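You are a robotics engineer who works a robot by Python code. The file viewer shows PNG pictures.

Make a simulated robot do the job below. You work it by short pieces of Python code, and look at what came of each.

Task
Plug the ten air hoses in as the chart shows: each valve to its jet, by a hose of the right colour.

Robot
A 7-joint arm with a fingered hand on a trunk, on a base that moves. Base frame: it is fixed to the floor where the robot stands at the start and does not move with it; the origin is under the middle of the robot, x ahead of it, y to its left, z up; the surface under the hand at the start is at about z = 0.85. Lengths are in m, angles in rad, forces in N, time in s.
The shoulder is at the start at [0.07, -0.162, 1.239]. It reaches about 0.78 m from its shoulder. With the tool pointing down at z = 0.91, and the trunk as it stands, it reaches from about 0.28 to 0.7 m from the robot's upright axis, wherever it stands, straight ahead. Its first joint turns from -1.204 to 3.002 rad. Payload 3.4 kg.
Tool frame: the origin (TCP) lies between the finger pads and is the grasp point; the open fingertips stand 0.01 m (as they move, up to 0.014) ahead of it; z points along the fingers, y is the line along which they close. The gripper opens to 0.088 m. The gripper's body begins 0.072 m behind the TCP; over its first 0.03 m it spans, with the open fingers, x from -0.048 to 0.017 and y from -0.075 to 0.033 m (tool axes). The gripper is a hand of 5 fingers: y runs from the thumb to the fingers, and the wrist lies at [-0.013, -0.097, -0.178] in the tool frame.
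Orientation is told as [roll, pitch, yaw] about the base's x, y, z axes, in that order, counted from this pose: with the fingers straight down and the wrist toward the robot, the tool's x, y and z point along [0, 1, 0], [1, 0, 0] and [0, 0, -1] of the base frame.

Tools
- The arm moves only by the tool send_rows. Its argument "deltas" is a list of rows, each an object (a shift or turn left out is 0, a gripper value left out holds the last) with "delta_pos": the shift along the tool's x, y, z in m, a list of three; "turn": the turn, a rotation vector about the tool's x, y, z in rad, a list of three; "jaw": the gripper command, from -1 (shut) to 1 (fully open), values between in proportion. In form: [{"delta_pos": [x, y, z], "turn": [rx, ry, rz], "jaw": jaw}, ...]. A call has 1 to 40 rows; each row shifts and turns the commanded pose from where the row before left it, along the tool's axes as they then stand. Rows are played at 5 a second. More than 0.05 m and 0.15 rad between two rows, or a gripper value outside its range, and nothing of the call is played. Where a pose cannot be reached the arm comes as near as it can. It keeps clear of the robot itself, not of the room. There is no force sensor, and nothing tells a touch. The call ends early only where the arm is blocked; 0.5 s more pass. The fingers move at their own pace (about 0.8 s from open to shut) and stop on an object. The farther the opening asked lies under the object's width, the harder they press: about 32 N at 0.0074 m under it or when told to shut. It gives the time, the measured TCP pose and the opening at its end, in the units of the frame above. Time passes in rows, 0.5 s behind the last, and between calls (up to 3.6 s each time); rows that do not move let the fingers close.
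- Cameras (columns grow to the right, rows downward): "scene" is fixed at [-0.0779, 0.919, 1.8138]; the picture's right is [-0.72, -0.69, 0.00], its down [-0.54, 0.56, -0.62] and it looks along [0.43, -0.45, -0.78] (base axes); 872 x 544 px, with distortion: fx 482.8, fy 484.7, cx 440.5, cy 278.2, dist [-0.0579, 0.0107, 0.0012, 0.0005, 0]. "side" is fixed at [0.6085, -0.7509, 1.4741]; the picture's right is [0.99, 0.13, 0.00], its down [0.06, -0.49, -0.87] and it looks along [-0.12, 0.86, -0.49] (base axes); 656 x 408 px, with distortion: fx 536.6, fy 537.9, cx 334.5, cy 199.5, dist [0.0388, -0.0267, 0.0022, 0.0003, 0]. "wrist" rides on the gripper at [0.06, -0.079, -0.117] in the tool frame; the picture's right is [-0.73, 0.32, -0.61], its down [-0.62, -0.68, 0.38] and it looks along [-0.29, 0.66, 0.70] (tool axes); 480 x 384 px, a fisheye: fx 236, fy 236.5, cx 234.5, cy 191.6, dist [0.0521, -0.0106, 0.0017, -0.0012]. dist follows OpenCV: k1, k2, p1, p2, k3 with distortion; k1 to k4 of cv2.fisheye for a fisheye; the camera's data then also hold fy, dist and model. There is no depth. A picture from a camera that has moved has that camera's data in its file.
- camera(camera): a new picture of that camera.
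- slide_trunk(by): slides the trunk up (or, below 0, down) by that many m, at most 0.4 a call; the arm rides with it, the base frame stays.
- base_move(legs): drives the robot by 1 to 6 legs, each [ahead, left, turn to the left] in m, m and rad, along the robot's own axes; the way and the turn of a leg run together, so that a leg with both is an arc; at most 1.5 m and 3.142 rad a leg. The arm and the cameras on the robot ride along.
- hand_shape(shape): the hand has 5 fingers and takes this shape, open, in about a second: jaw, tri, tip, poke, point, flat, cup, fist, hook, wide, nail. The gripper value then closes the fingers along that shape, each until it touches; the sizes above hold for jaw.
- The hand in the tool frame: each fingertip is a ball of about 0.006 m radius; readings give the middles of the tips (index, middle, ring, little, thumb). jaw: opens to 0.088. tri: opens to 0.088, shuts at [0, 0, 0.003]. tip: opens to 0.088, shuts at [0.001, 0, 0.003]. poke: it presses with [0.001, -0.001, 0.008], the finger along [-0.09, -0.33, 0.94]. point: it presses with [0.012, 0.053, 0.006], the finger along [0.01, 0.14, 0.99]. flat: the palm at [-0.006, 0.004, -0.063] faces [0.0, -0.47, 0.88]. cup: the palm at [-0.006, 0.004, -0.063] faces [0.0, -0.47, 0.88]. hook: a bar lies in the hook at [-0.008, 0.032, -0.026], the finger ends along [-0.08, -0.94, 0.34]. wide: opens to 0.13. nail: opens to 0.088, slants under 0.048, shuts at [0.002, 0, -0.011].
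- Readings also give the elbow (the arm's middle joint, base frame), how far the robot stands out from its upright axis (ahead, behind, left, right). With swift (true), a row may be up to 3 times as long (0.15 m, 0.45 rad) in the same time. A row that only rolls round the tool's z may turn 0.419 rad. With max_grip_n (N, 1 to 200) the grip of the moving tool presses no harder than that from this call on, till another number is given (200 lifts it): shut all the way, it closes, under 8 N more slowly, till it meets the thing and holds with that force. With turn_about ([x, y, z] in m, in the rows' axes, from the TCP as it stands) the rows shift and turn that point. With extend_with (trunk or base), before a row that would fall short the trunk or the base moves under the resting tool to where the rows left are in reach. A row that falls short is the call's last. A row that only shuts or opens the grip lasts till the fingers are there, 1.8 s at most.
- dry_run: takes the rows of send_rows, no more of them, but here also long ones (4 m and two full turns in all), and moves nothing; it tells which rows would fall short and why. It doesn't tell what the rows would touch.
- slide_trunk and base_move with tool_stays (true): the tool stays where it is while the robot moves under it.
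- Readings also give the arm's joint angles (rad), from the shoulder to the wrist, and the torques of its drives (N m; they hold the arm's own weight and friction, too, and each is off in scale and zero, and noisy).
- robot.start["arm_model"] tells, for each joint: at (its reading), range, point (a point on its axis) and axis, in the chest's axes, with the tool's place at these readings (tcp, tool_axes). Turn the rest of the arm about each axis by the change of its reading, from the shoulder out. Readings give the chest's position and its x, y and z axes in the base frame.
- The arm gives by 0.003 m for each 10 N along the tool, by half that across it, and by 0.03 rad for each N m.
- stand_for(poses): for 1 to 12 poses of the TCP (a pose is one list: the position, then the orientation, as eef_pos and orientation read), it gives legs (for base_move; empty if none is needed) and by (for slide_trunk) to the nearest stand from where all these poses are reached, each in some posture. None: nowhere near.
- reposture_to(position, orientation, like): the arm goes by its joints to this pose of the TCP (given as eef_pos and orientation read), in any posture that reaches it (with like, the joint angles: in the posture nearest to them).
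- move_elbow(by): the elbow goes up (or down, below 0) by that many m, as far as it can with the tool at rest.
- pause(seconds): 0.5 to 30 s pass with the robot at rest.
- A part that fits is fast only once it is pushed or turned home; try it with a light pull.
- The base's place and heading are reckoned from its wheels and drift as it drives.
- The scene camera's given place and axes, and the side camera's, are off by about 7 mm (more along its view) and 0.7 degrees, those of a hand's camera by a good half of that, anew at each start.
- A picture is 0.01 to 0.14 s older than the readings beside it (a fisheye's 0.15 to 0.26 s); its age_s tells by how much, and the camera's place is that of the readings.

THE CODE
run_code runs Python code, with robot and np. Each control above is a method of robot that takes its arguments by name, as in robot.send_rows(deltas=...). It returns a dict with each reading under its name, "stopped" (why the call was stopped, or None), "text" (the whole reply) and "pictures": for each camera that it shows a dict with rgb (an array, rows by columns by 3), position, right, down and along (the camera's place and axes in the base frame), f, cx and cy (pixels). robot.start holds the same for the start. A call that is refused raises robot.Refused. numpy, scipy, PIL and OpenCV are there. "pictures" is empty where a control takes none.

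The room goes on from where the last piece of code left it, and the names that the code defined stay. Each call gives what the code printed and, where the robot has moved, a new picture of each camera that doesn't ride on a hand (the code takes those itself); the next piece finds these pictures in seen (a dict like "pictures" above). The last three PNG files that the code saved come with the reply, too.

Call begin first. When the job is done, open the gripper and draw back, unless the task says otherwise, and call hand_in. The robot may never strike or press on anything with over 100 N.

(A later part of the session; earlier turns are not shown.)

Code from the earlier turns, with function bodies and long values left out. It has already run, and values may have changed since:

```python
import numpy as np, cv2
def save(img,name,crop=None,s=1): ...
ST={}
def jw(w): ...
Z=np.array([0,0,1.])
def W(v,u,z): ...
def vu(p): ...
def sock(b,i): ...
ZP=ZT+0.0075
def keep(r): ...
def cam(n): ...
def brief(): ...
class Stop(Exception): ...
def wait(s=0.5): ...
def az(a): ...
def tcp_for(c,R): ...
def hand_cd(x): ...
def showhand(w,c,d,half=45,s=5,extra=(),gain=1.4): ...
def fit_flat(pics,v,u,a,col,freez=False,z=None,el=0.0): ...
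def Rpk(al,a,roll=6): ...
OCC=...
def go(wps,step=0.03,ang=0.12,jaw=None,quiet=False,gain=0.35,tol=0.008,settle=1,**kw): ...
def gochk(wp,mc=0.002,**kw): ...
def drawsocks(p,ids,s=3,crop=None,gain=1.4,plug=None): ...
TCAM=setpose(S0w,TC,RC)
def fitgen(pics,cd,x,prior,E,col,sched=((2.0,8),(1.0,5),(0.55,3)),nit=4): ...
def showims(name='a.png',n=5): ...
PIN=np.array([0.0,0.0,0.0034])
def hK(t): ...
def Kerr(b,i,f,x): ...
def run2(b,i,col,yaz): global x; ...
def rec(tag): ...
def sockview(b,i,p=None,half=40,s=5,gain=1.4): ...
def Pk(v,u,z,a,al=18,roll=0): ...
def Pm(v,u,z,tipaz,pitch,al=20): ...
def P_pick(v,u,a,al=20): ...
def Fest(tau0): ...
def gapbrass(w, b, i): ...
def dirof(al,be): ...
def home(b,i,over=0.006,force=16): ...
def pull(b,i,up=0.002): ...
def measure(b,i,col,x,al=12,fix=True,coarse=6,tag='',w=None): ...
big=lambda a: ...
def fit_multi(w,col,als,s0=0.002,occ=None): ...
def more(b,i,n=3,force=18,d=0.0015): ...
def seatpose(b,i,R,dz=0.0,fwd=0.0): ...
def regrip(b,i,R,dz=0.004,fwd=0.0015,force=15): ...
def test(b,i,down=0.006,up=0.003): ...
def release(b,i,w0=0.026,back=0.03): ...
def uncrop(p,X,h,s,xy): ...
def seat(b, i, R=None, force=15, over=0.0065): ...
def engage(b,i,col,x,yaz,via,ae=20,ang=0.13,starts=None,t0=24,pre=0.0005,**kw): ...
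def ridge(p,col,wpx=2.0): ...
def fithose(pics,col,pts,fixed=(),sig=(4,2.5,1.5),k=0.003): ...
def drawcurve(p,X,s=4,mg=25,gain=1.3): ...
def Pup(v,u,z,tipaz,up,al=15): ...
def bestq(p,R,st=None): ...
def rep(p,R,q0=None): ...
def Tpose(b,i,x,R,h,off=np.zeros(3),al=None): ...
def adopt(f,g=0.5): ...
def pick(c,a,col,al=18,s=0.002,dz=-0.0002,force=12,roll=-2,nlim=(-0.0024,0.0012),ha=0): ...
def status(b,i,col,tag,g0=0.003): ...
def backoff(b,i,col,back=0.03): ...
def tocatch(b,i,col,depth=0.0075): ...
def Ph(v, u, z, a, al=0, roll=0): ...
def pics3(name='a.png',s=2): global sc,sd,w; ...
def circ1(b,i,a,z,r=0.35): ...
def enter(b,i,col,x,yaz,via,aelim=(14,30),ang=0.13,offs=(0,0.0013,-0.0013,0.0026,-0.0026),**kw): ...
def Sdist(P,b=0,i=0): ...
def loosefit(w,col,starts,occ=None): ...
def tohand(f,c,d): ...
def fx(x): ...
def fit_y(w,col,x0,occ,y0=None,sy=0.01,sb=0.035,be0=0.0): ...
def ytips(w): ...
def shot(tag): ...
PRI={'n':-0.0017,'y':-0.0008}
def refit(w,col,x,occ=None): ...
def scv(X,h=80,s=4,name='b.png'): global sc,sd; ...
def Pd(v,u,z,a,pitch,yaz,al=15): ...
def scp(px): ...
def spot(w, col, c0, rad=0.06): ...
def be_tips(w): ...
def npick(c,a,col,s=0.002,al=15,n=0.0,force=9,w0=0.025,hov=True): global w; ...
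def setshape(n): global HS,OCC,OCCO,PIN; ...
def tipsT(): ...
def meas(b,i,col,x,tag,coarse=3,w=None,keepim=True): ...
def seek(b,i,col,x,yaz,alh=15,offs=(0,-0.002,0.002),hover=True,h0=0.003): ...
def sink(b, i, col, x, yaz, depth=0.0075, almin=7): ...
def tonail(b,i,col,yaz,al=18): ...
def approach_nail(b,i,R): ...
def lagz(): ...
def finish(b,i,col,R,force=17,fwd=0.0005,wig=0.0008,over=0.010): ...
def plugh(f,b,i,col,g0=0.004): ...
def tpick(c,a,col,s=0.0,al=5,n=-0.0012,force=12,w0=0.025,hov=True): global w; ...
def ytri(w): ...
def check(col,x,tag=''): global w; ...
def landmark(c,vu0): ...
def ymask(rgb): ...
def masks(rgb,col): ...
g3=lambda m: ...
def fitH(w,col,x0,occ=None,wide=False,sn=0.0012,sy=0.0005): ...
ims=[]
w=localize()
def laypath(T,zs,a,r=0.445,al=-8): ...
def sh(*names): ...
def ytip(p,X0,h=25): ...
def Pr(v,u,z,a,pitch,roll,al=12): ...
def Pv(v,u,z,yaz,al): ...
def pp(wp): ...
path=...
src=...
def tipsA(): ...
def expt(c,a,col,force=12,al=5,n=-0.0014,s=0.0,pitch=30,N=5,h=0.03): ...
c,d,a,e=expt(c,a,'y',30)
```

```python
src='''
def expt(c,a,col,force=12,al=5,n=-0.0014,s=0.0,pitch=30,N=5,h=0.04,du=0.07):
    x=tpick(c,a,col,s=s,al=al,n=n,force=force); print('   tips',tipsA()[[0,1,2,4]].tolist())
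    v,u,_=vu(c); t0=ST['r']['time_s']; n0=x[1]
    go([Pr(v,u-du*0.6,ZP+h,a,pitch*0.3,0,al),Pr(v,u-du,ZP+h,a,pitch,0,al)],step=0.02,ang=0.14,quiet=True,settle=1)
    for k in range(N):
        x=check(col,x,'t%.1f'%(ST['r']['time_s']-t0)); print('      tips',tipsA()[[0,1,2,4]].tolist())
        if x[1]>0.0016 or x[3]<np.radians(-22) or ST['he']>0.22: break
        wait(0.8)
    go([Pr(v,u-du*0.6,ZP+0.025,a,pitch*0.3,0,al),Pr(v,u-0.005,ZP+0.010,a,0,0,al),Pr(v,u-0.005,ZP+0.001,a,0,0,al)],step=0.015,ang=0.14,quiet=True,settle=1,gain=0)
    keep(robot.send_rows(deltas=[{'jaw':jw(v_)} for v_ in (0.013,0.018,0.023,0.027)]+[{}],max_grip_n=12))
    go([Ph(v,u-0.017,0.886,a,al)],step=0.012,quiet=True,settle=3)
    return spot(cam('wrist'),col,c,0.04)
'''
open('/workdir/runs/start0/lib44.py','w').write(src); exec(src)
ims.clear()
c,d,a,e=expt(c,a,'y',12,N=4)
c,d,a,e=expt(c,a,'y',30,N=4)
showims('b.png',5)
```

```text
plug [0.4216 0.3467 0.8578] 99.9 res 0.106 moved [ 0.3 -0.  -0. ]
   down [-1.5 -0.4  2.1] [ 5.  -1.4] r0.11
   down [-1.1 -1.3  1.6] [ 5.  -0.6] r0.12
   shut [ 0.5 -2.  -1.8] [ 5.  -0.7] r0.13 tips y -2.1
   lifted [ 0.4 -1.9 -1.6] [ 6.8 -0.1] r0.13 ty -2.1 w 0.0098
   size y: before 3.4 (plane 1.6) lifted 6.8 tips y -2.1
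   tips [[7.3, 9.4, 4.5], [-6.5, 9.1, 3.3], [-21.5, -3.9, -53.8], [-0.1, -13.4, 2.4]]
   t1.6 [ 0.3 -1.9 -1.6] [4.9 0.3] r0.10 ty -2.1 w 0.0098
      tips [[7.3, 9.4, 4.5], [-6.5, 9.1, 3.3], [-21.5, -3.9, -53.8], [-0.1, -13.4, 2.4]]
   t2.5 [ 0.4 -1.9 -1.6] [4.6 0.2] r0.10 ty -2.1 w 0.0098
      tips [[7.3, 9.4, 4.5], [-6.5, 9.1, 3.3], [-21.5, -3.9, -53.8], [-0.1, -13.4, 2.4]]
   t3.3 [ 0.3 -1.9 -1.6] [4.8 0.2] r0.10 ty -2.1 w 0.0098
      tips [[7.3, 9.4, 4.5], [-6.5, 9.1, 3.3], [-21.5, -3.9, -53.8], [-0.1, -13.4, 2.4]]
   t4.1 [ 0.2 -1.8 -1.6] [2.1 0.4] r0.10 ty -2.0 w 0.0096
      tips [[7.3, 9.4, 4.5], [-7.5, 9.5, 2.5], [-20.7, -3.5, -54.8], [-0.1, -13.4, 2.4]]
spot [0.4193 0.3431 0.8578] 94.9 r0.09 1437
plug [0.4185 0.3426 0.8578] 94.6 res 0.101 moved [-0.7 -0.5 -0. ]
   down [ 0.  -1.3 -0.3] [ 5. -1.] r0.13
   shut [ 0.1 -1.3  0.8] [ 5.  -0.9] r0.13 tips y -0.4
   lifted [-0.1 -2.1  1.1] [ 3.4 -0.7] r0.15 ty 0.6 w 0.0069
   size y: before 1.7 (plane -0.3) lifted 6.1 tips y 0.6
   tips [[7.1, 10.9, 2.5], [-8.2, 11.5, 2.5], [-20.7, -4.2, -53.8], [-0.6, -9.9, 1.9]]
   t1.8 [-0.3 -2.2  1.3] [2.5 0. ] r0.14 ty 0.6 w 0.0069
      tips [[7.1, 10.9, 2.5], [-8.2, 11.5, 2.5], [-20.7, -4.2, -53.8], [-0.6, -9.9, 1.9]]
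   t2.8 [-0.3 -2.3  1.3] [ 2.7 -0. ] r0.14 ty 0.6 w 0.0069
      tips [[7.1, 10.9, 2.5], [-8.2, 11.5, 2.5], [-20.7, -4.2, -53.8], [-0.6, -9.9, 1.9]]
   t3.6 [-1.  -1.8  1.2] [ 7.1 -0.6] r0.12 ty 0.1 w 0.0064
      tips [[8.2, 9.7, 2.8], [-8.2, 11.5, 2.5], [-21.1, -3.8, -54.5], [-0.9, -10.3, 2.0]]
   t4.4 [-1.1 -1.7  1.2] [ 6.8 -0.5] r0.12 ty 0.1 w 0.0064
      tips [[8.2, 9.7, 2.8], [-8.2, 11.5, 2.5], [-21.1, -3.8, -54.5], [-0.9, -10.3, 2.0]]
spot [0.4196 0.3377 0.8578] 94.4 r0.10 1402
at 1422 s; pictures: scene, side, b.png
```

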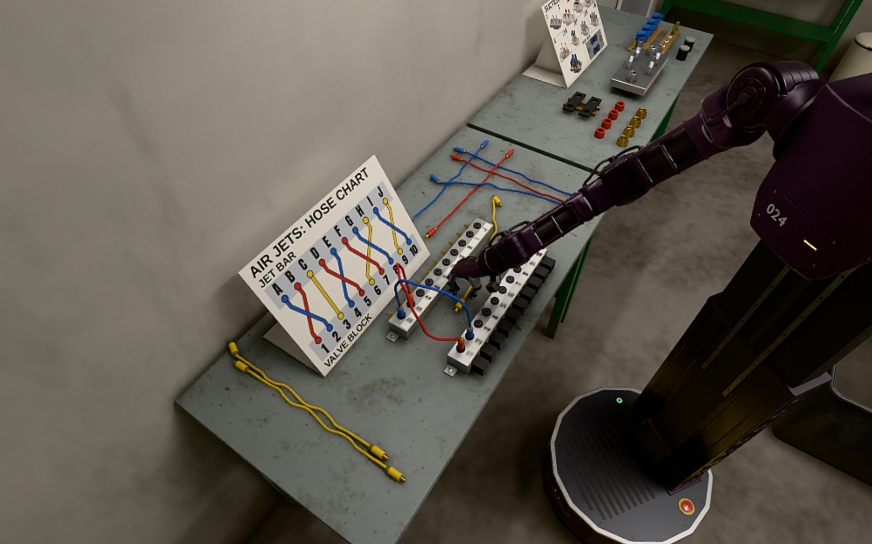

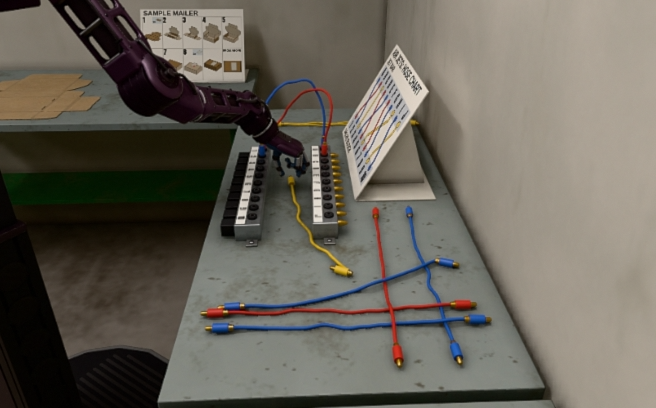

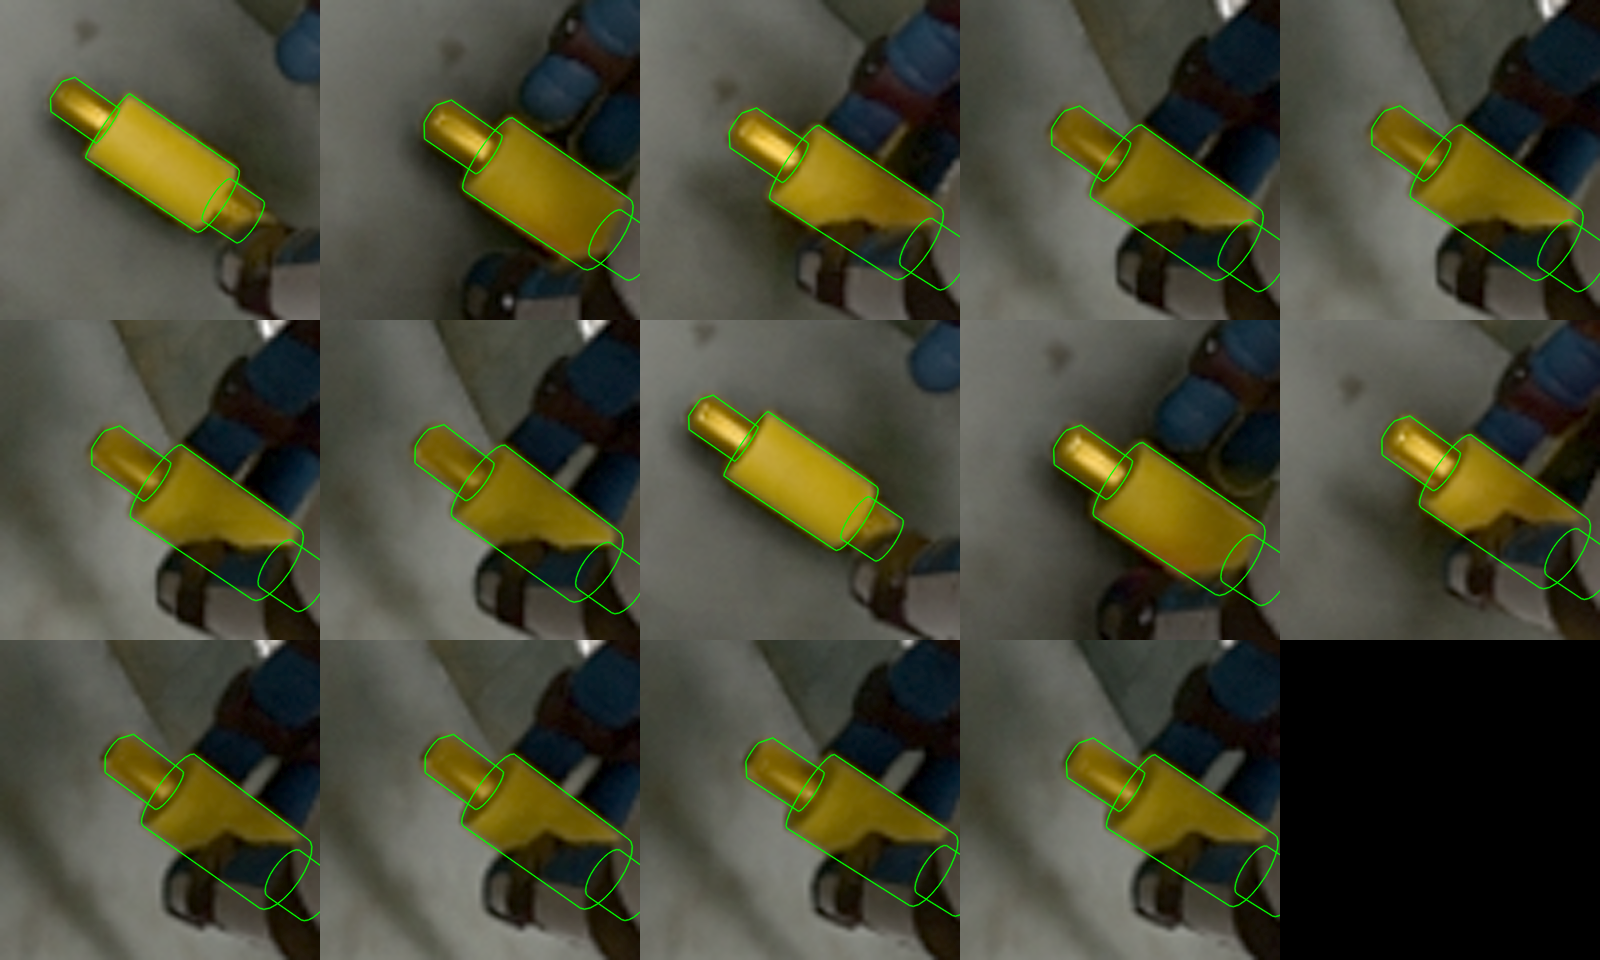

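```python
ims.clear()
x=tpick(c,a,'y',al=5,n=-0.0018,force=25); print(tipsA()[[0,1,4]].tolist())
path=[Pr(0.408,0.335,0.925,98,-3,20,5),Pr(0.385,0.32,0.96,104,5,52,5),Pr(0.365,0.32,0.975,104,28,80,5),Pr(0.35,0.335,0.975,103,56,90,5),Pr(0.345,0.36,0.96,110,78,85,5)]
if x[1]<-0.0012:
  go(path[:3],step=0.022,ang=0.13,quiet=True,settle=1); x=check('y',x,'rolled'); print(tipsA()[[0,1,4]].tolist())
  if x[3]>np.radians(-5) and ST['r']['grip_width']>0.005:
    go(path[3:],step=0.022,ang=0.12,quiet=True,settle=2); x=check('y',x,'over'); print(tipsA()[[0,1,4]].tolist())
save(w['rgb'],'a.png',None,2); showims('b.png'); print(brief())
```

```text
plug [0.4192 0.3376 0.8578] 93.6 res 0.104 moved [-0.4 -0.1 -0. ]
   down [-0.6 -1.7  0.9] [ 5.1 -0.9] r0.14
   shut [-0.1 -1.  -1.1] [ 5.1 -3.9] r0.14 tips y -1.8
   lifted [-1.3 -1.  -1. ] [ 0.9 -2.4] r0.12 ty -1.9 w 0.0073
   size y: before 0.7 (plane 0.9) lifted 5.1 tips y -1.9
[[6.3, 9.3, 3.7], [-11.2, 7.9, 1.8], [0.2, -12.3, 2.8]]
t1429 vuz[0.4182, 0.3378, 0.8758] w0.0073 q[0.18, 0.5, -0.34, 1.1, -0.08, -0.8, 1.32] elb[0.18, 0.12, 1.17] base[-0.146, 0.178, 0.943] cz1.441
at 1429 s; pictures: scene, side, a.png, b.png
```

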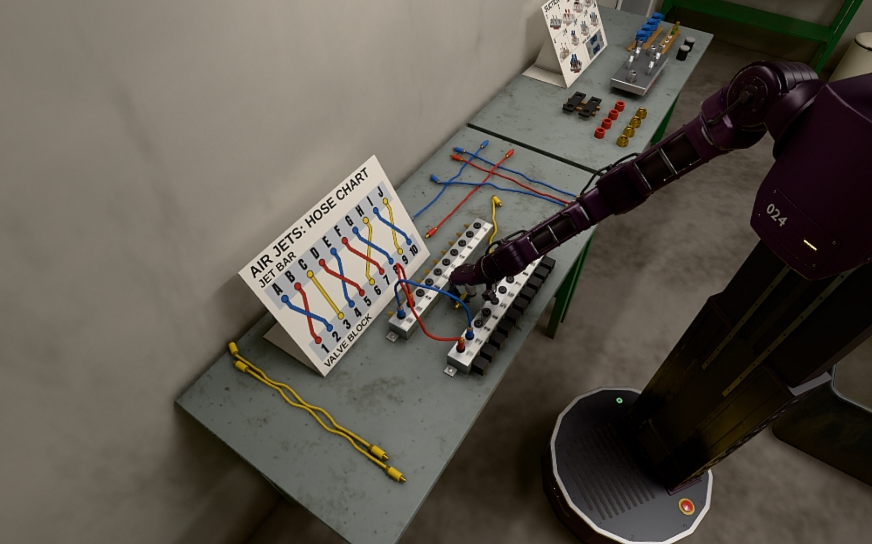

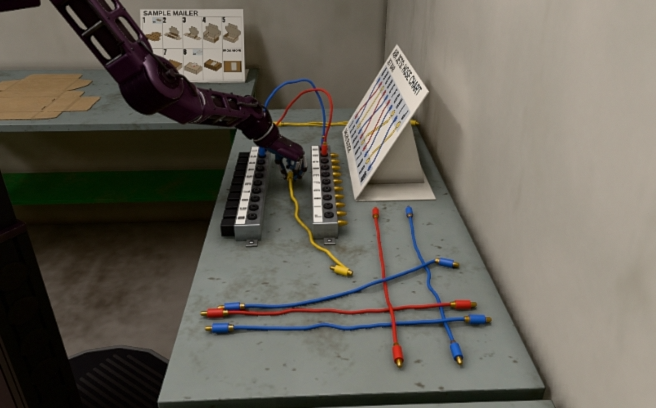

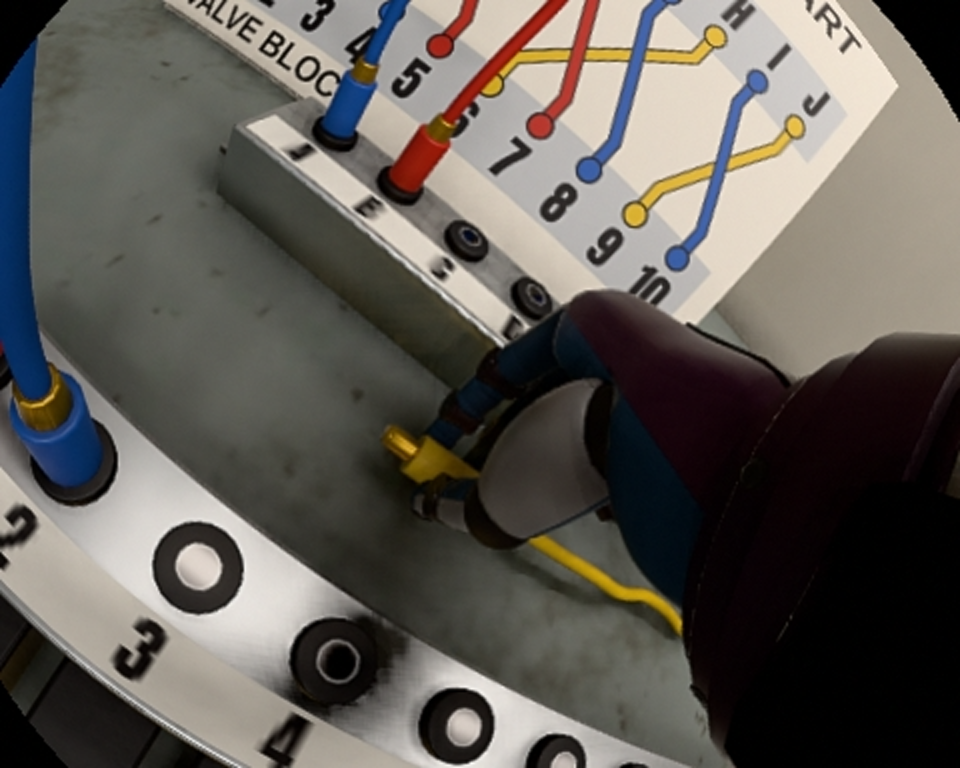

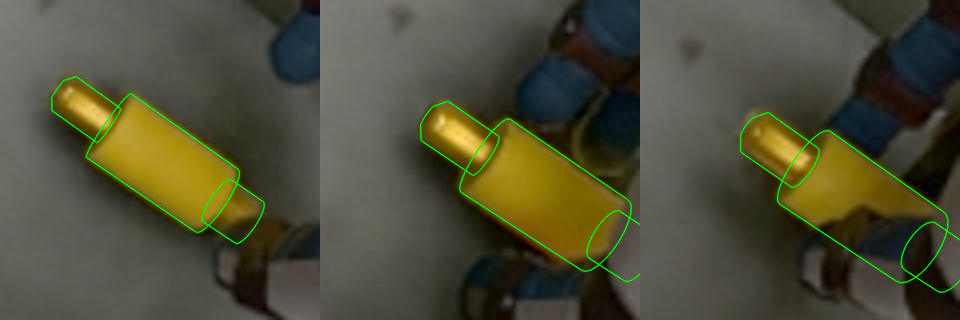

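```python
src='''
def putback(c,a,col,al=5):
    v,u,_=vu(c)
    go([Pr(v,u,ZP+0.001,a,0,0,al)],step=0.008,quiet=True,settle=1,gain=0)
    keep(robot.send_rows(deltas=[{'jaw':jw(v_)} for v_ in (0.013,0.018,0.023,0.027)]+[{}],max_grip_n=12))
    R=Rpk(al,a,0); go([(tcp_for(c-0.014*az(a)+0.028*Z,R),R)],step=0.012,quiet=True,settle=3)
    return spot(cam('wrist'),col,c,0.035)
def depth(x):
    ch,dh=hand_cd(x); T=np.array(ST['r']['fingertips'])[[0,1,4]]; nn=np.array([-np.sin(x[3]),0,np.cos(x[3])]); return ((T-ch)@nn*1000).round(1)
def gpick(c,a,col,force=25,al=5,n=-0.0014,tries=3,nmax=-0.0014,s=0.0):
    for k in range(tries):
        x=tpick(c,a,col,al=al,n=n,force=force,s=s); D=depth(x); T=tipsA(); print('   depth',D,T[[0,1,4]].tolist())
        if ST['he']<0.2 and x[1]<nmax and D.mean()>1.2 and D[1]>0.9 and T[1][0]>-10 and abs(x[0]-s)<0.0025: return x
        c,d,a,e=putback(c,a,col,al)
    raise Stop()
'''
open('/workdir/runs/start0/lib45.py','w').write(src); exec(src)
ims.clear()
c,d,a,e=putback(c,a,'y')
x=gpick(c,a,'y')
go(path[:3],step=0.022,ang=0.13,quiet=True,settle=1); x=check('y',x,'rolled'); print(depth(x),tipsA()[[0,1,4]].tolist())
if x[3]>np.radians(-5) and ST['r']['grip_width']>0.005:
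    go(path[3:],step=0.022,ang=0.12,quiet=True,settle=2); x=check('y',x,'over'); print(depth(x),tipsA()[[0,1,4]].tolist())
save(w['rgb'],'a.png',None,2); showims('b.png'); print(brief())
```

```text
spot [0.4171 0.3351 0.8578] 93.4 r0.09 1403
plug [0.417  0.3357 0.8578] 93.3 res 0.094 moved [-0.2  0.5 -0. ]
   down [-1.  -0.5  0.1] [ 4.9 -0.8] r0.13
   down [-0.4 -1.4 -0.2] [ 4.9 -0.6] r0.13
   shut [ 0.4 -1.6  0.1] [ 4.8 -2.5] r0.11 tips y -0.9
   lifted [ 0.8 -1.4  0.2] [ 9.7 -2.1] r0.12 ty -0.4 w 0.0072
   size y: before 0.5 (plane -0.2) lifted 6.0 tips y -0.4
   depth [-0.9  1.9 -0.4] [[7.1, 8.7, 2.5], [-4.9, 11.5, 3.3], [-1.2, -11.0, 1.6]]
spot [0.4168 0.3335 0.8578] 94.7 r0.10 1421
plug [0.417  0.3336 0.8578] 94.4 res 0.093 moved [ 0.2  0.1 -0. ]
   down [ 0.1 -0.9 -0.4] [ 4.9 -0.2] r0.13
   shut [ 0.3 -1.1  0. ] [ 4.9 -1.6] r0.14 tips y -1.2
   lifted [ 2.7 -1.6  0.3] [-11.8   0.6] r0.17 ty -1.0 w 0.0071
   size y: before 1.1 (plane -0.4) lifted 4.7 tips y -1.0
   depth [ 2.2 -1.9  0.5] [[7.7, 9.4, 2.6], [-5.5, 9.9, 1.1], [0.2, -11.6, 2.4]]
spot [0.4172 0.3317 0.8578] 98.1 r0.09 1497
plug [0.4173 0.3319 0.8578] 97.6 res 0.102 moved [ 0.   0.3 -0. ]
   down [-0.2 -1.1 -0.7] [ 4.9 -1.9] r0.11
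   shut [-0.3 -1.2 -0.9] [ 5. -4.] r0.14 tips y -1.1
   lifted [-1.  -0.6 -1. ] [ 1.7 -2.2] r0.12 ty -2.5 w 0.0071
   size y: before -1.8 (plane -0.7) lifted 4.1 tips y -2.5
   depth [ 1.2 -1.3 -1. ] [[7.2, 8.5, 4.5], [-11.6, 8.5, 1.4], [0.2, -13.5, 2.0]]
spot [0.4157 0.3306 0.8578] 98.3 r0.09 1522
Traceback (most recent call last):
  File "code234", line 20, in <module>
    x=gpick(c,a,'y')
Stop
at 1469 s; pictures: scene, side
```

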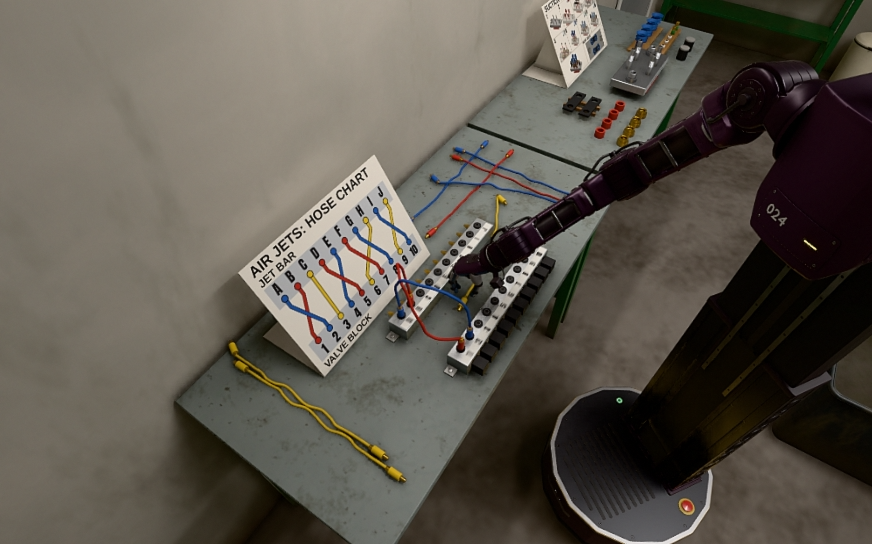

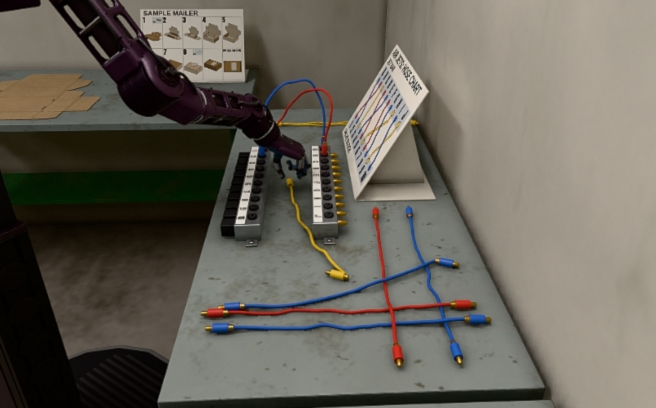

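```python
src='''
ZS=0.8947+0.0075
def Pc(x,c,R):
    return (np.array(c)-R@hand_cd(x)[0],R)
def station(b,i,col,x,a=90,al=5,n=-0.005,force=12,s=0.0):
    # rest the held plug across sockets i and i+1 and regrip it deeper
    global w
    c=(sock(b,i)+sock(b,i+1))/2*[1,1,0]+ZS*Z; R=Rpk(np.degrees(x[3]),a,0); Rp=Rpk(al,a,0)
    go([Pc(x,c+0.012*Z,R),Pc(x,c+0.004*Z,R)],step=0.015,quiet=True,settle=1)
    go([Pc(x,c-0.0006*Z,R)],step=0.003,quiet=True,gain=0,settle=1)
    keep(robot.send_rows(deltas=[{'jaw':jw(v_)} for v_ in (0.012,0.015,0.0185)]+[{},{}],max_grip_n=12))
    c1,a1=c,a
    for k in range(3):
        w=cam('wrist'); f=dict(w); f['occ']=OCC; c1,d1,a1,e1=fit_flat([f],*vu(c1)[:2],a1,col,z=ZS); xp=tohand(w,c1,d1); print('   rest',fx(xp),'r%.2f'%e1,(vu(c1-c)*1000).round(1),round(a1,1)); ims.append(showhand(w,*hand_cd(xp),40,4))
        assert e1<0.22 and np.linalg.norm(c1-c)<0.007,'plug not resting'
        if k==2 or (abs(xp[1]-n)<0.0008 and abs(xp[0]-s)<0.002): break
        dd=(c1-s*d1+n*Z-0.0005*Rp[:,1])-(w['tp']+w['tR']@PIN)
        go([(ST['p']+ST['R']@PIN-Rp@PIN+dd*[0.8,0.8,0.95],Rp)],step=0.003,gain=0,quiet=True,settle=3)
    keep(robot.send_rows(deltas=[{'jaw':-1},{'jaw':-1},{},{}],max_grip_n=5)); w=cam('wrist'); f=dict(w); f['occ']=OCC
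    c2,d2,a2,e2=fit_flat([f],*vu(c1)[:2],a1,col,z=ZS); xq=tohand(w,c2,d2); print('   shut',fx(xq),'r%.2f'%e2,'tips y %.1f'%ytri(w))
    PRI['n'],PRI['y'],PRI['be']=xq[1],xq[2],0.7*xq[4]
    go([(ST['p']+0.004*Z,ST['R']),(ST['p']+0.016*Z,ST['R'])],step=0.006,max_grip_n=force,quiet=True,settle=3,gain=0)
    x=check(col,xq,'lifted'); print('   depth',depth(x),tipsA()[[0,1,4]].tolist()); return x
'''
open('/workdir/runs/start0/lib46.py','w').write(src); exec(src)
sh('localize','refine','sidefit','adopt','applyOD'); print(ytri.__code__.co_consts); sh('ytri')
ims.clear()
w=cam('wrist'); save(drawsocks(w,[(0,2),(0,3),(0,4),(0,5),(1,2),(1,3)],2,(0,100,384,384)),'a.png')
```

```text
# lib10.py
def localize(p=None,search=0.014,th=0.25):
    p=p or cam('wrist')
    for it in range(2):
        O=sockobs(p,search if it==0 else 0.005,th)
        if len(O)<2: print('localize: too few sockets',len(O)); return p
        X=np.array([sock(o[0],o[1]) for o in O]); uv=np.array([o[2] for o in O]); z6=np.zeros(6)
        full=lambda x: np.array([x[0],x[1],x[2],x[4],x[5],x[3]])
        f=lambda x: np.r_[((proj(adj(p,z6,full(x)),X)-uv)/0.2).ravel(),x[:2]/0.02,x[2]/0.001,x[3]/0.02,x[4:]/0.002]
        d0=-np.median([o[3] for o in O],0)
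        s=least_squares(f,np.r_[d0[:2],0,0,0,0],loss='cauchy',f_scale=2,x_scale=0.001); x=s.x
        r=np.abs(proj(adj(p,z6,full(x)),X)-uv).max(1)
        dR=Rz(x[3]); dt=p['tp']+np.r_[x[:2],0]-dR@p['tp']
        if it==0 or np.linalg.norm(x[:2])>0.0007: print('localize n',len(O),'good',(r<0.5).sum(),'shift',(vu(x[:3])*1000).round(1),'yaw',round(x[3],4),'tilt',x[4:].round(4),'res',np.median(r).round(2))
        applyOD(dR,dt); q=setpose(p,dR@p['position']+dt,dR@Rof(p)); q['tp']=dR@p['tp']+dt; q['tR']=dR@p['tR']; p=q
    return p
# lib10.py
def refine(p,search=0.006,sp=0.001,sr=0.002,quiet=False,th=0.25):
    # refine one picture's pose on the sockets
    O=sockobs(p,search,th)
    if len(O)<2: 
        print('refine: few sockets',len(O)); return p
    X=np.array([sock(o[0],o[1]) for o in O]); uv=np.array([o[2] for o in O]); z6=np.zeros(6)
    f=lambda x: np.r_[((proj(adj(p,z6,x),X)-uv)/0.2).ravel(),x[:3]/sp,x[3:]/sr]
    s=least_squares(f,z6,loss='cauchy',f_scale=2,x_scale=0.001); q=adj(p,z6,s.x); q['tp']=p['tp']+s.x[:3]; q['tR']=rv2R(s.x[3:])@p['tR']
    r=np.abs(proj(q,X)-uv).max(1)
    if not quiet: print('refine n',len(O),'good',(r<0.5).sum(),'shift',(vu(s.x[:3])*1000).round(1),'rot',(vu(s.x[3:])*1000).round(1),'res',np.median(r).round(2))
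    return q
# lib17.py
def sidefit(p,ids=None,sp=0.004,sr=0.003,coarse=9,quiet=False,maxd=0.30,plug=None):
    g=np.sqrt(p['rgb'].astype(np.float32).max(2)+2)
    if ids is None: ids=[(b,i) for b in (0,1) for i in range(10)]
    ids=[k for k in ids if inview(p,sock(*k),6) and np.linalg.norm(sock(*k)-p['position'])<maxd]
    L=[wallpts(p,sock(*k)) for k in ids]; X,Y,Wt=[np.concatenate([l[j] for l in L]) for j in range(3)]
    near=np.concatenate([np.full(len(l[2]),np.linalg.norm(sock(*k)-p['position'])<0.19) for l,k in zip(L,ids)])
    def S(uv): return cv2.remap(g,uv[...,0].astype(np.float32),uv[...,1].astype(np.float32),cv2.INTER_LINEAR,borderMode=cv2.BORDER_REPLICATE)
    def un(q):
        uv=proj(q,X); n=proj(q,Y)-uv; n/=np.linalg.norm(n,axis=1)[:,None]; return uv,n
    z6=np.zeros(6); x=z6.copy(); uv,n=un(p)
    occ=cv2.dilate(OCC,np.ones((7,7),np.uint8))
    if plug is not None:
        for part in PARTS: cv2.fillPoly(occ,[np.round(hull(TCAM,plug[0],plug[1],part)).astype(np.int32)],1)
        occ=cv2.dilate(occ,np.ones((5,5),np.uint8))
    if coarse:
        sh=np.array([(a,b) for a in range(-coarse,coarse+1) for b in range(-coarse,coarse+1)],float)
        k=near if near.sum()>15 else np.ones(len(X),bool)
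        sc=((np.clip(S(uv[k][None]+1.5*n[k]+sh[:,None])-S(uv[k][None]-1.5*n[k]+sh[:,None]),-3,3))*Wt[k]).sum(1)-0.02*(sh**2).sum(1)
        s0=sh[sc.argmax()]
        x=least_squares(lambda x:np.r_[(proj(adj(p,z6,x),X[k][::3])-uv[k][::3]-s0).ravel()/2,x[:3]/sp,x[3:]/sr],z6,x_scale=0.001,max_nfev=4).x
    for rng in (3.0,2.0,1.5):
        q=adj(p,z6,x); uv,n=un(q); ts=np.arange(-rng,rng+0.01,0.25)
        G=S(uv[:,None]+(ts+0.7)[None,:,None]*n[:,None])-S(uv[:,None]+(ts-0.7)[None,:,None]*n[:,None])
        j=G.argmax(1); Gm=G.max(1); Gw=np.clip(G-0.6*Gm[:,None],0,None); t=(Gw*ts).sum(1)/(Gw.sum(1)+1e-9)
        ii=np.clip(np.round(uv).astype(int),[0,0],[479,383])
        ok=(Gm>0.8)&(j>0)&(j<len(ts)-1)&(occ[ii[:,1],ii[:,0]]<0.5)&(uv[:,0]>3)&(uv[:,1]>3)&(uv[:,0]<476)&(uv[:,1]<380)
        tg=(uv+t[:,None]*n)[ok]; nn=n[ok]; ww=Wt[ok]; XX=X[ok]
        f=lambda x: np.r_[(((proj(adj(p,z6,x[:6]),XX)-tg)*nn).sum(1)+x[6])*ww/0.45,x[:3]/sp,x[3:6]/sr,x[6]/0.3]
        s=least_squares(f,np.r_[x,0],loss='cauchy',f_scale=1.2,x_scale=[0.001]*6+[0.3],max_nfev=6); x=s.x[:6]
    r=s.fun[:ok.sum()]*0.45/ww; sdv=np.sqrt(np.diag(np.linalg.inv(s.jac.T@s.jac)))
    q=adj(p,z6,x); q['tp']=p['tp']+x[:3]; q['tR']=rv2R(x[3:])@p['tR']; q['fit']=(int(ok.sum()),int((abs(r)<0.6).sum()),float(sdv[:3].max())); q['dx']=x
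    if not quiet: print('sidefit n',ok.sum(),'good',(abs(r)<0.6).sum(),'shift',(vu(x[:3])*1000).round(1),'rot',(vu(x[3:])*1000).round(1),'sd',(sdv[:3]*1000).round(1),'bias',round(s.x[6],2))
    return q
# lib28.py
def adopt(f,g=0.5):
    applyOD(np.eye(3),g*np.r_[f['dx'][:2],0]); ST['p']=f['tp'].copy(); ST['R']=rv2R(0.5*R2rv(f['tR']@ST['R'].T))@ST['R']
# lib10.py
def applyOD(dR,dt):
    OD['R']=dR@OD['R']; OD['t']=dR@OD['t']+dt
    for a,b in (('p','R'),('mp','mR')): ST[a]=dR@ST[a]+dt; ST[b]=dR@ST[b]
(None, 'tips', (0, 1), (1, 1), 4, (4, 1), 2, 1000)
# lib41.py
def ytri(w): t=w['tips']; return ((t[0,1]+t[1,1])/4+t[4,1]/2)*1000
at 1469 s; pictures: a.png
```

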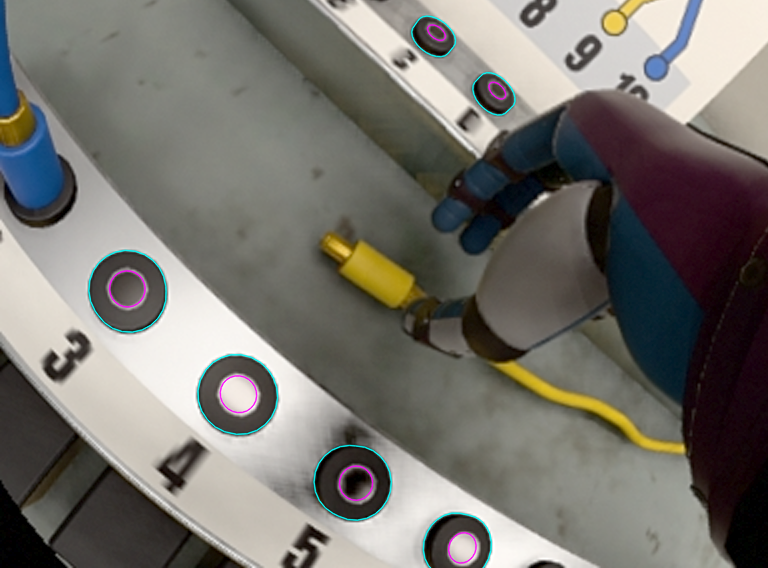

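```python
ims.clear()
c,d,a,e=spot(w,'y',W(0.4157,0.3306,ZP),0.035)
x=tpick(c,a,'y',al=5,n=-0.0014,force=12); print(depth(x))
gochk([Pr(0.41,0.34,0.925,98,-5,0,5),Pr(0.36,0.36,0.93,96,-3,0,5)],step=0.02,quiet=True,settle=2); x=check('y',x,'moved')
x=station(0,2,'y',x,a=94)
pics3('a.png'); showims('b.png'); print(brief())
```

```text
spot [0.4157 0.3306 0.8578] 98.2 r0.09 1523
plug [0.4152 0.3313 0.8578] 98.2 res 0.089 moved [-0.5  0.7  0. ]
   down [ 0.  -0.9 -0.7] [ 5.3 -1.6] r0.12
   shut [ 0.2 -0.8  0. ] [ 5.3 -2.1] r0.12 tips y -0.3
   lifted [-0.  -0.7  0.1] [ 5.  -1.4] r0.11 ty -0.3 w 0.01
   size y: before -2.1 (plane -0.7) lifted 6.3 tips y -0.3
[-0.7  0.5 -1.2]
   moved [-0.5 -0.6  0.3] [ 4. -1.] r0.12 ty -0.3 w 0.0099
   rest [-2.7 -1.4 -0.2] [  4.1 -12.1] r0.13 [-0.2 -2.3 -0. ] 105.7
   rest [-0.2 -4.8  0.3] [  5. -12.] r0.11 [-0.2 -2.3 -0. ] 105.7
   shut [-5.6 -4.8 11.1] [ 5.  -5.2] r0.21 tips y 0.0
   lifted [-8.4 -5.9 11.5] [ 6.  -5.3] r0.26 ty 0.3 w 0.0001
   depth [5.1 4.7 3.1] [[7.8, 3.1, 3.6], [-8.3, 5.1, 1.5], [-0.4, -3.6, 0.7]]
t1485 vuz[0.3443, 0.3597, 0.9169] w0.0001 q[0.05, 0.48, -0.38, 1.51, -0.16, -1.13, 1.41] elb[0.15, 0.09, 1.16] base[-0.146, 0.178, 0.943] cz1.441
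at 1485 s; pictures: scene, side, a.png, b.png
```

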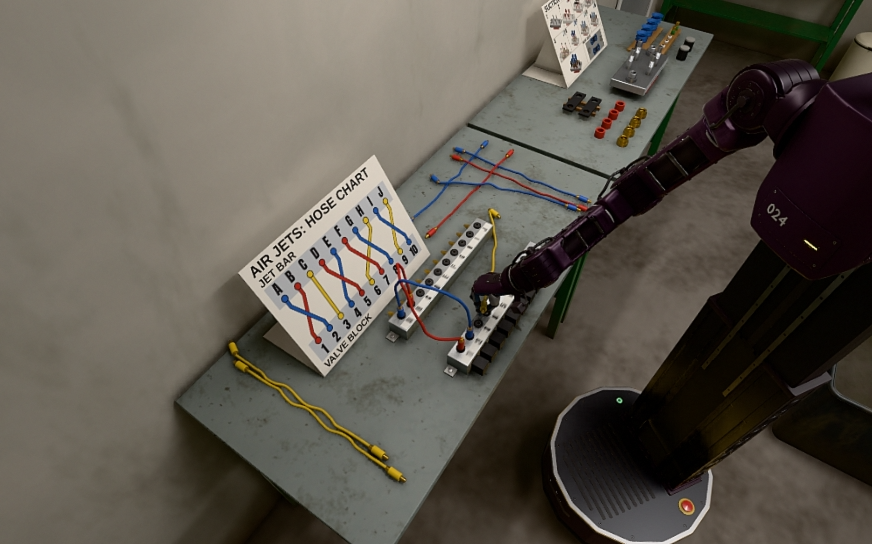

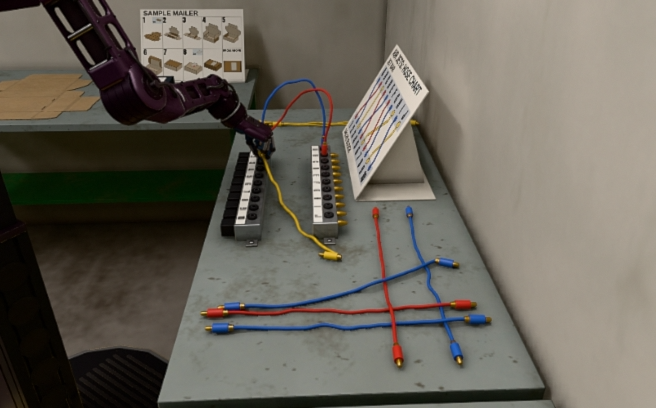

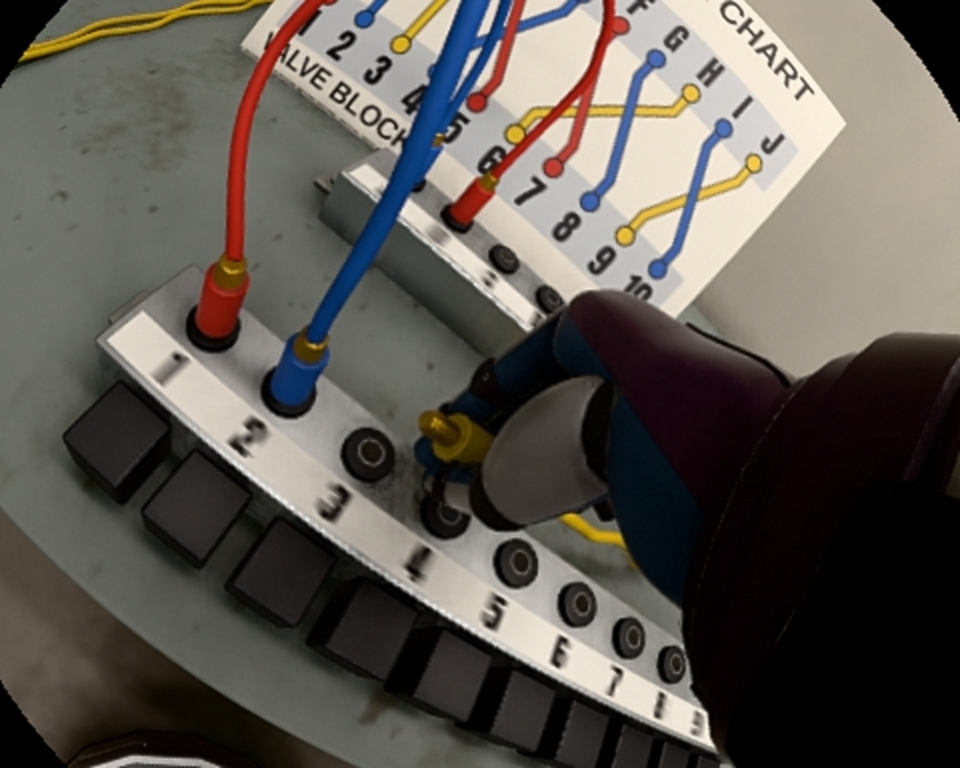

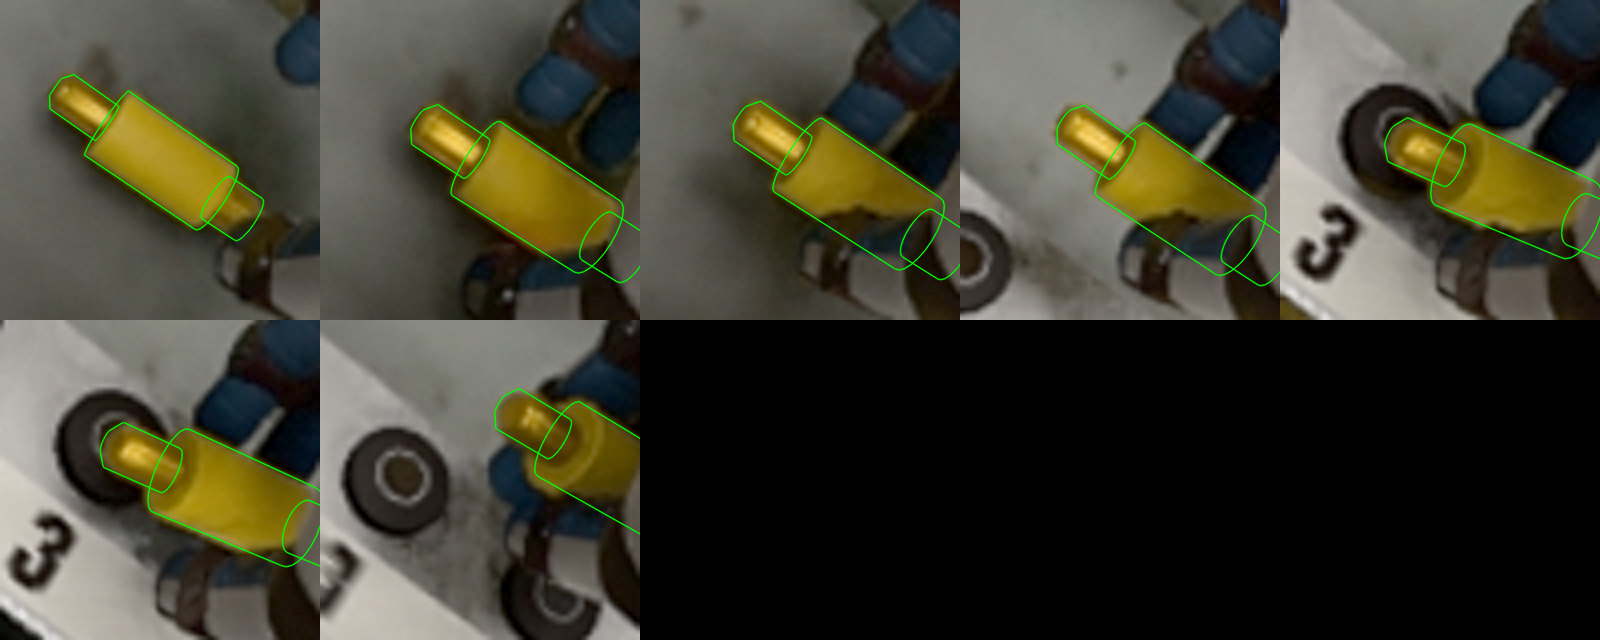

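```python
src='''
def restgrip(col,c,a,z,al=5,n=-0.0022,force=12,s=0.0,tol=0.009,wopen=0.0205):
    # the plug rests (axis height z) between the open fingers: line up and close
    global w
    c1,a1=c,a
    for k in range(4):
        w=cam('wrist'); f=dict(w); f['occ']=OCC; c1,d1,a1,e1=fit_flat([f],*vu(c1)[:2],a1,col,z=z); xp=tohand(w,c1,d1); print('   rest',fx(xp),'r%.2f'%e1,(vu(c1-c)*1000).round(1),round(a1,1)); ims.append(showhand(w,*hand_cd(xp),40,4))
        assert e1<0.2 and np.linalg.norm(c1-c)<tol,'plug not resting'
        if k==3 or (abs(xp[1]-n)<0.0004 and abs(xp[0]-s)<0.0015 and abs(xp[4])<0.22 and abs(xp[2])<0.002): break
        Rp=Rpk(al,a1,0) if k==0 and abs(xp[4])>0.22 else ST['R']
        dd=(c1-s*d1+n*Z-0.0003*Rp[:,1])-(w['tp']+w['tR']@PIN)
        go([(ST['p']+ST['R']@PIN-Rp@PIN+dd*[0.8,0.8,0.95],Rp)],step=0.003,gain=0,quiet=True,settle=3)
    keep(robot.send_rows(deltas=[{'jaw':-1},{'jaw':-1},{},{}],max_grip_n=5)); w=cam('wrist'); f=dict(w); f['occ']=OCC
    c2,d2,a2,e2=fit_flat([f],*vu(c1)[:2],a1,col,z=z); xq=tohand(w,c2,d2); print('   shut',fx(xq),'r%.2f'%e2,'tips y %.1f'%ytri(w),w['w'])
    PRI['n'],PRI['y'],PRI['be']=xq[1],xq[2],0.7*xq[4]
    go([(ST['p']+0.004*Z,ST['R']),(ST['p']+0.016*Z,ST['R'])],step=0.006,max_grip_n=force,quiet=True,settle=3,gain=0)
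    x=check(col,xq,'lifted'); print('   depth',depth(x),tipsA()[[0,1,4]].tolist()); return x
def station(b,i,col,x,a=90,al=5,n=-0.0022,force=12,s=0.0):
    # rest the held plug across sockets i and i+1 and regrip it at a known depth
    c=(sock(b,i)+sock(b,i+1))/2*[1,1,0]+ZS*Z; R=Rpk(np.degrees(x[3]),a,0)
    go([Pc(x,c+0.012*Z,R),Pc(x,c+0.004*Z,R)],step=0.015,quiet=True,settle=1)
    go([Pc(x,c-0.0006*Z,R)],step=0.003,quiet=True,gain=0,settle=1)
    if abs(x[3]-np.radians(al))>0.03: Rp=Rpk(al,a,0); last=[(ST['p']+ST['R']@PIN-Rp@PIN,Rp)]
    else: last=None
    keep(robot.send_rows(deltas=[{'jaw':jw(v_)} for v_ in (0.012,0.015,0.0185)]+[{},{}],max_grip_n=12))
    if last: go(last,quiet=True,gain=0,settle=3)
    return restgrip(col,c,a,ZS,al,n,force,s)
'''
open('/workdir/runs/start0/lib47.py','w').write(src); exec(src)
ims.clear()
go([(ST['p']-0.0155*Z,ST['R'])],step=0.005,quiet=True,gain=0,settle=1)
keep(robot.send_rows(deltas=[{'jaw':jw(v_)} for v_ in (0.004,0.008,0.012,0.015,0.0185)]+[{},{}],max_grip_n=12))
cS=(sock(0,2)+sock(0,3))/2*[1,1,0]+ZS*Z
try: x=restgrip('y',cS,102,ZS)
finally:
    pics3('a.png'); showims('b.png'); print(brief())
```

```text
rest [-5.7 -4.4 -0.7] [  5.  -17.7] r0.12 [ 1.7 -6.9 -0. ] 111.4
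   rest [ 0.4 -2.4  0.3] [5.  2.4] r0.11 [-0.2 -5.3 -0. ] 108.9
   shut [-0.  -2.6  3.4] [5.  6.9] r0.12 tips y -0.3 0.0084
   lifted [-0.6 -4.1  3.9] [-4.7  4.5] r0.13 ty 0.1 w 0.0074
   depth [4.2 2.7 3.2] [[6.8, 9.3, 3.1], [-7.7, 9.4, 2.8], [0.2, -9.1, 2.7]]
t1493 vuz[0.3466, 0.3579, 0.919] w0.0074 q[0.03, 0.64, -0.47, 1.54, 0.01, -0.92, 1.24] elb[0.18, 0.07, 1.19] base[-0.146, 0.178, 0.943] cz1.440
at 1493 s; pictures: scene, side, a.png, b.png
```

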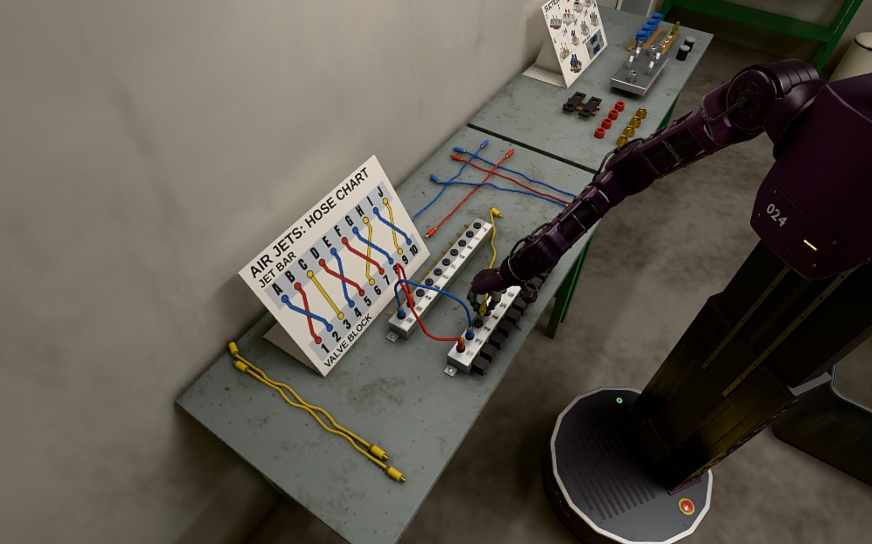

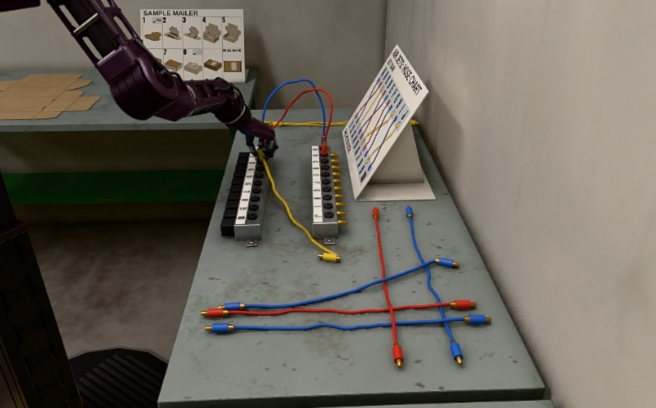

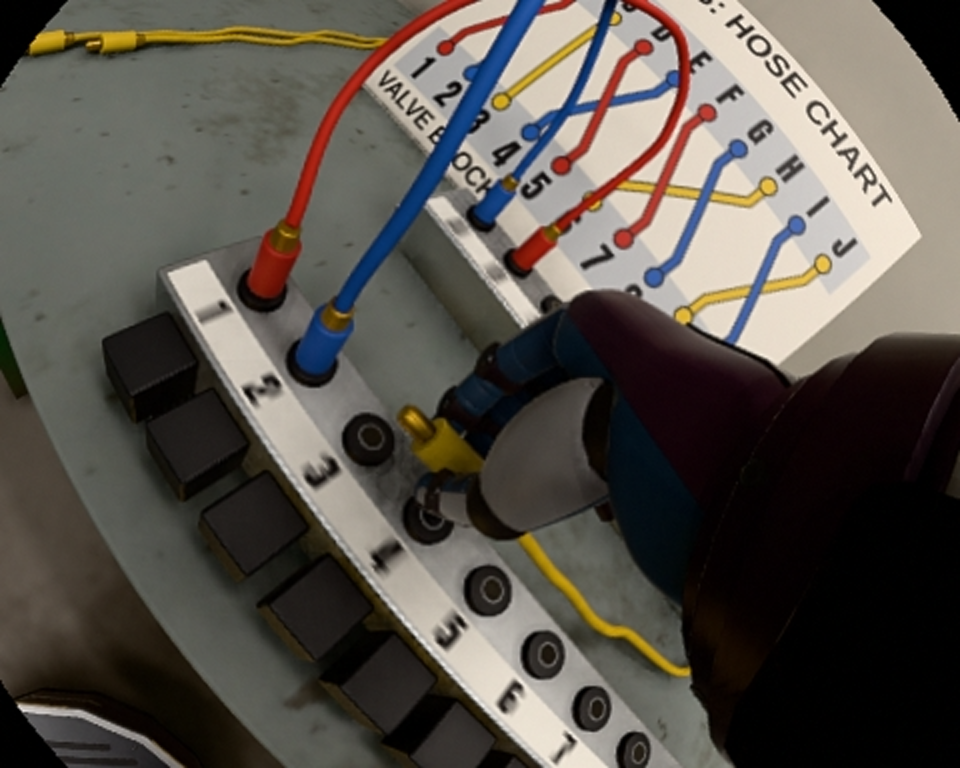

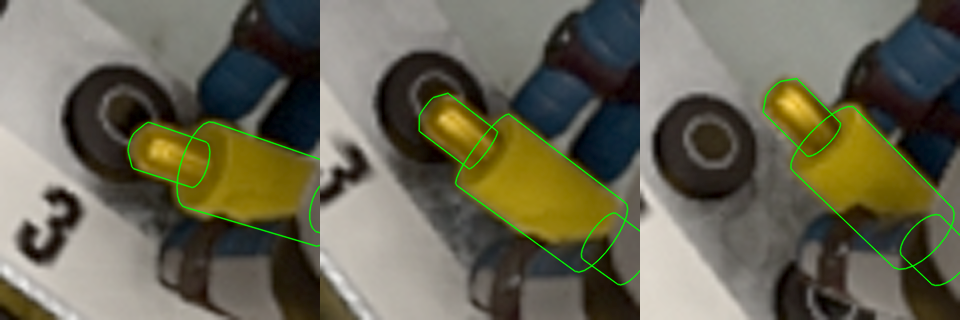

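```python
ims.clear()
def fitfree(w,col,x0,yoff=0.0005,occ=None):
    p=dict(TCAM); p['rgb']=w['rgb']; p['occ']=OCC if occ is None else occ; y0=ytri(w)/1000+yoff
    x,e=fitgen([p],hand_cd,x0,lambda x:np.array([(x[0]-x0[0])/0.01,(x[1]-x0[1])/0.01,(x[2]-y0)/0.0003,(x[4])/0.04]),[5e-5,5e-5,5e-5,3e-3,3e-3],col,((2.5,10),(1.3,6),(0.55,3)),nit=6)
    ST['he']=e; return x
for k in range(3):
    w=cam('wrist'); x1=fitfree(w,'y',np.array([0,-0.007,0,0,0])); print(fx(x1),ST['he'],w['w'],tipsA()[[0,1,4]].tolist()); ims.append(showhand(w,*hand_cd(x1),40,8)); wait(1.0)
save(np.hstack(ims[::2]),'b.png')
```

```text
[ 2.1 -8.2  0.7] [-9.6  0.8] 0.13441360305130773 0.0074 [[6.8, 9.3, 3.1], [-7.7, 9.4, 2.8], [0.2, -9.1, 2.7]]
[ 2.2 -9.   1.1] [-11.2   0.8] 0.14636914316013766 0.0074 [[6.8, 9.3, 3.1], [-7.7, 9.4, 2.8], [0.1, -8.4, 1.9]]
[-24.   12.3   3.3] [17.5  0.4] 0.30607227523391795 0.0046 [[5.5, 5.1, 2.2], [-6.7, 6.3, 2.1], [0.0, 0.0, -0.6]]
at 1496 s; pictures: scene, side, b.png
```

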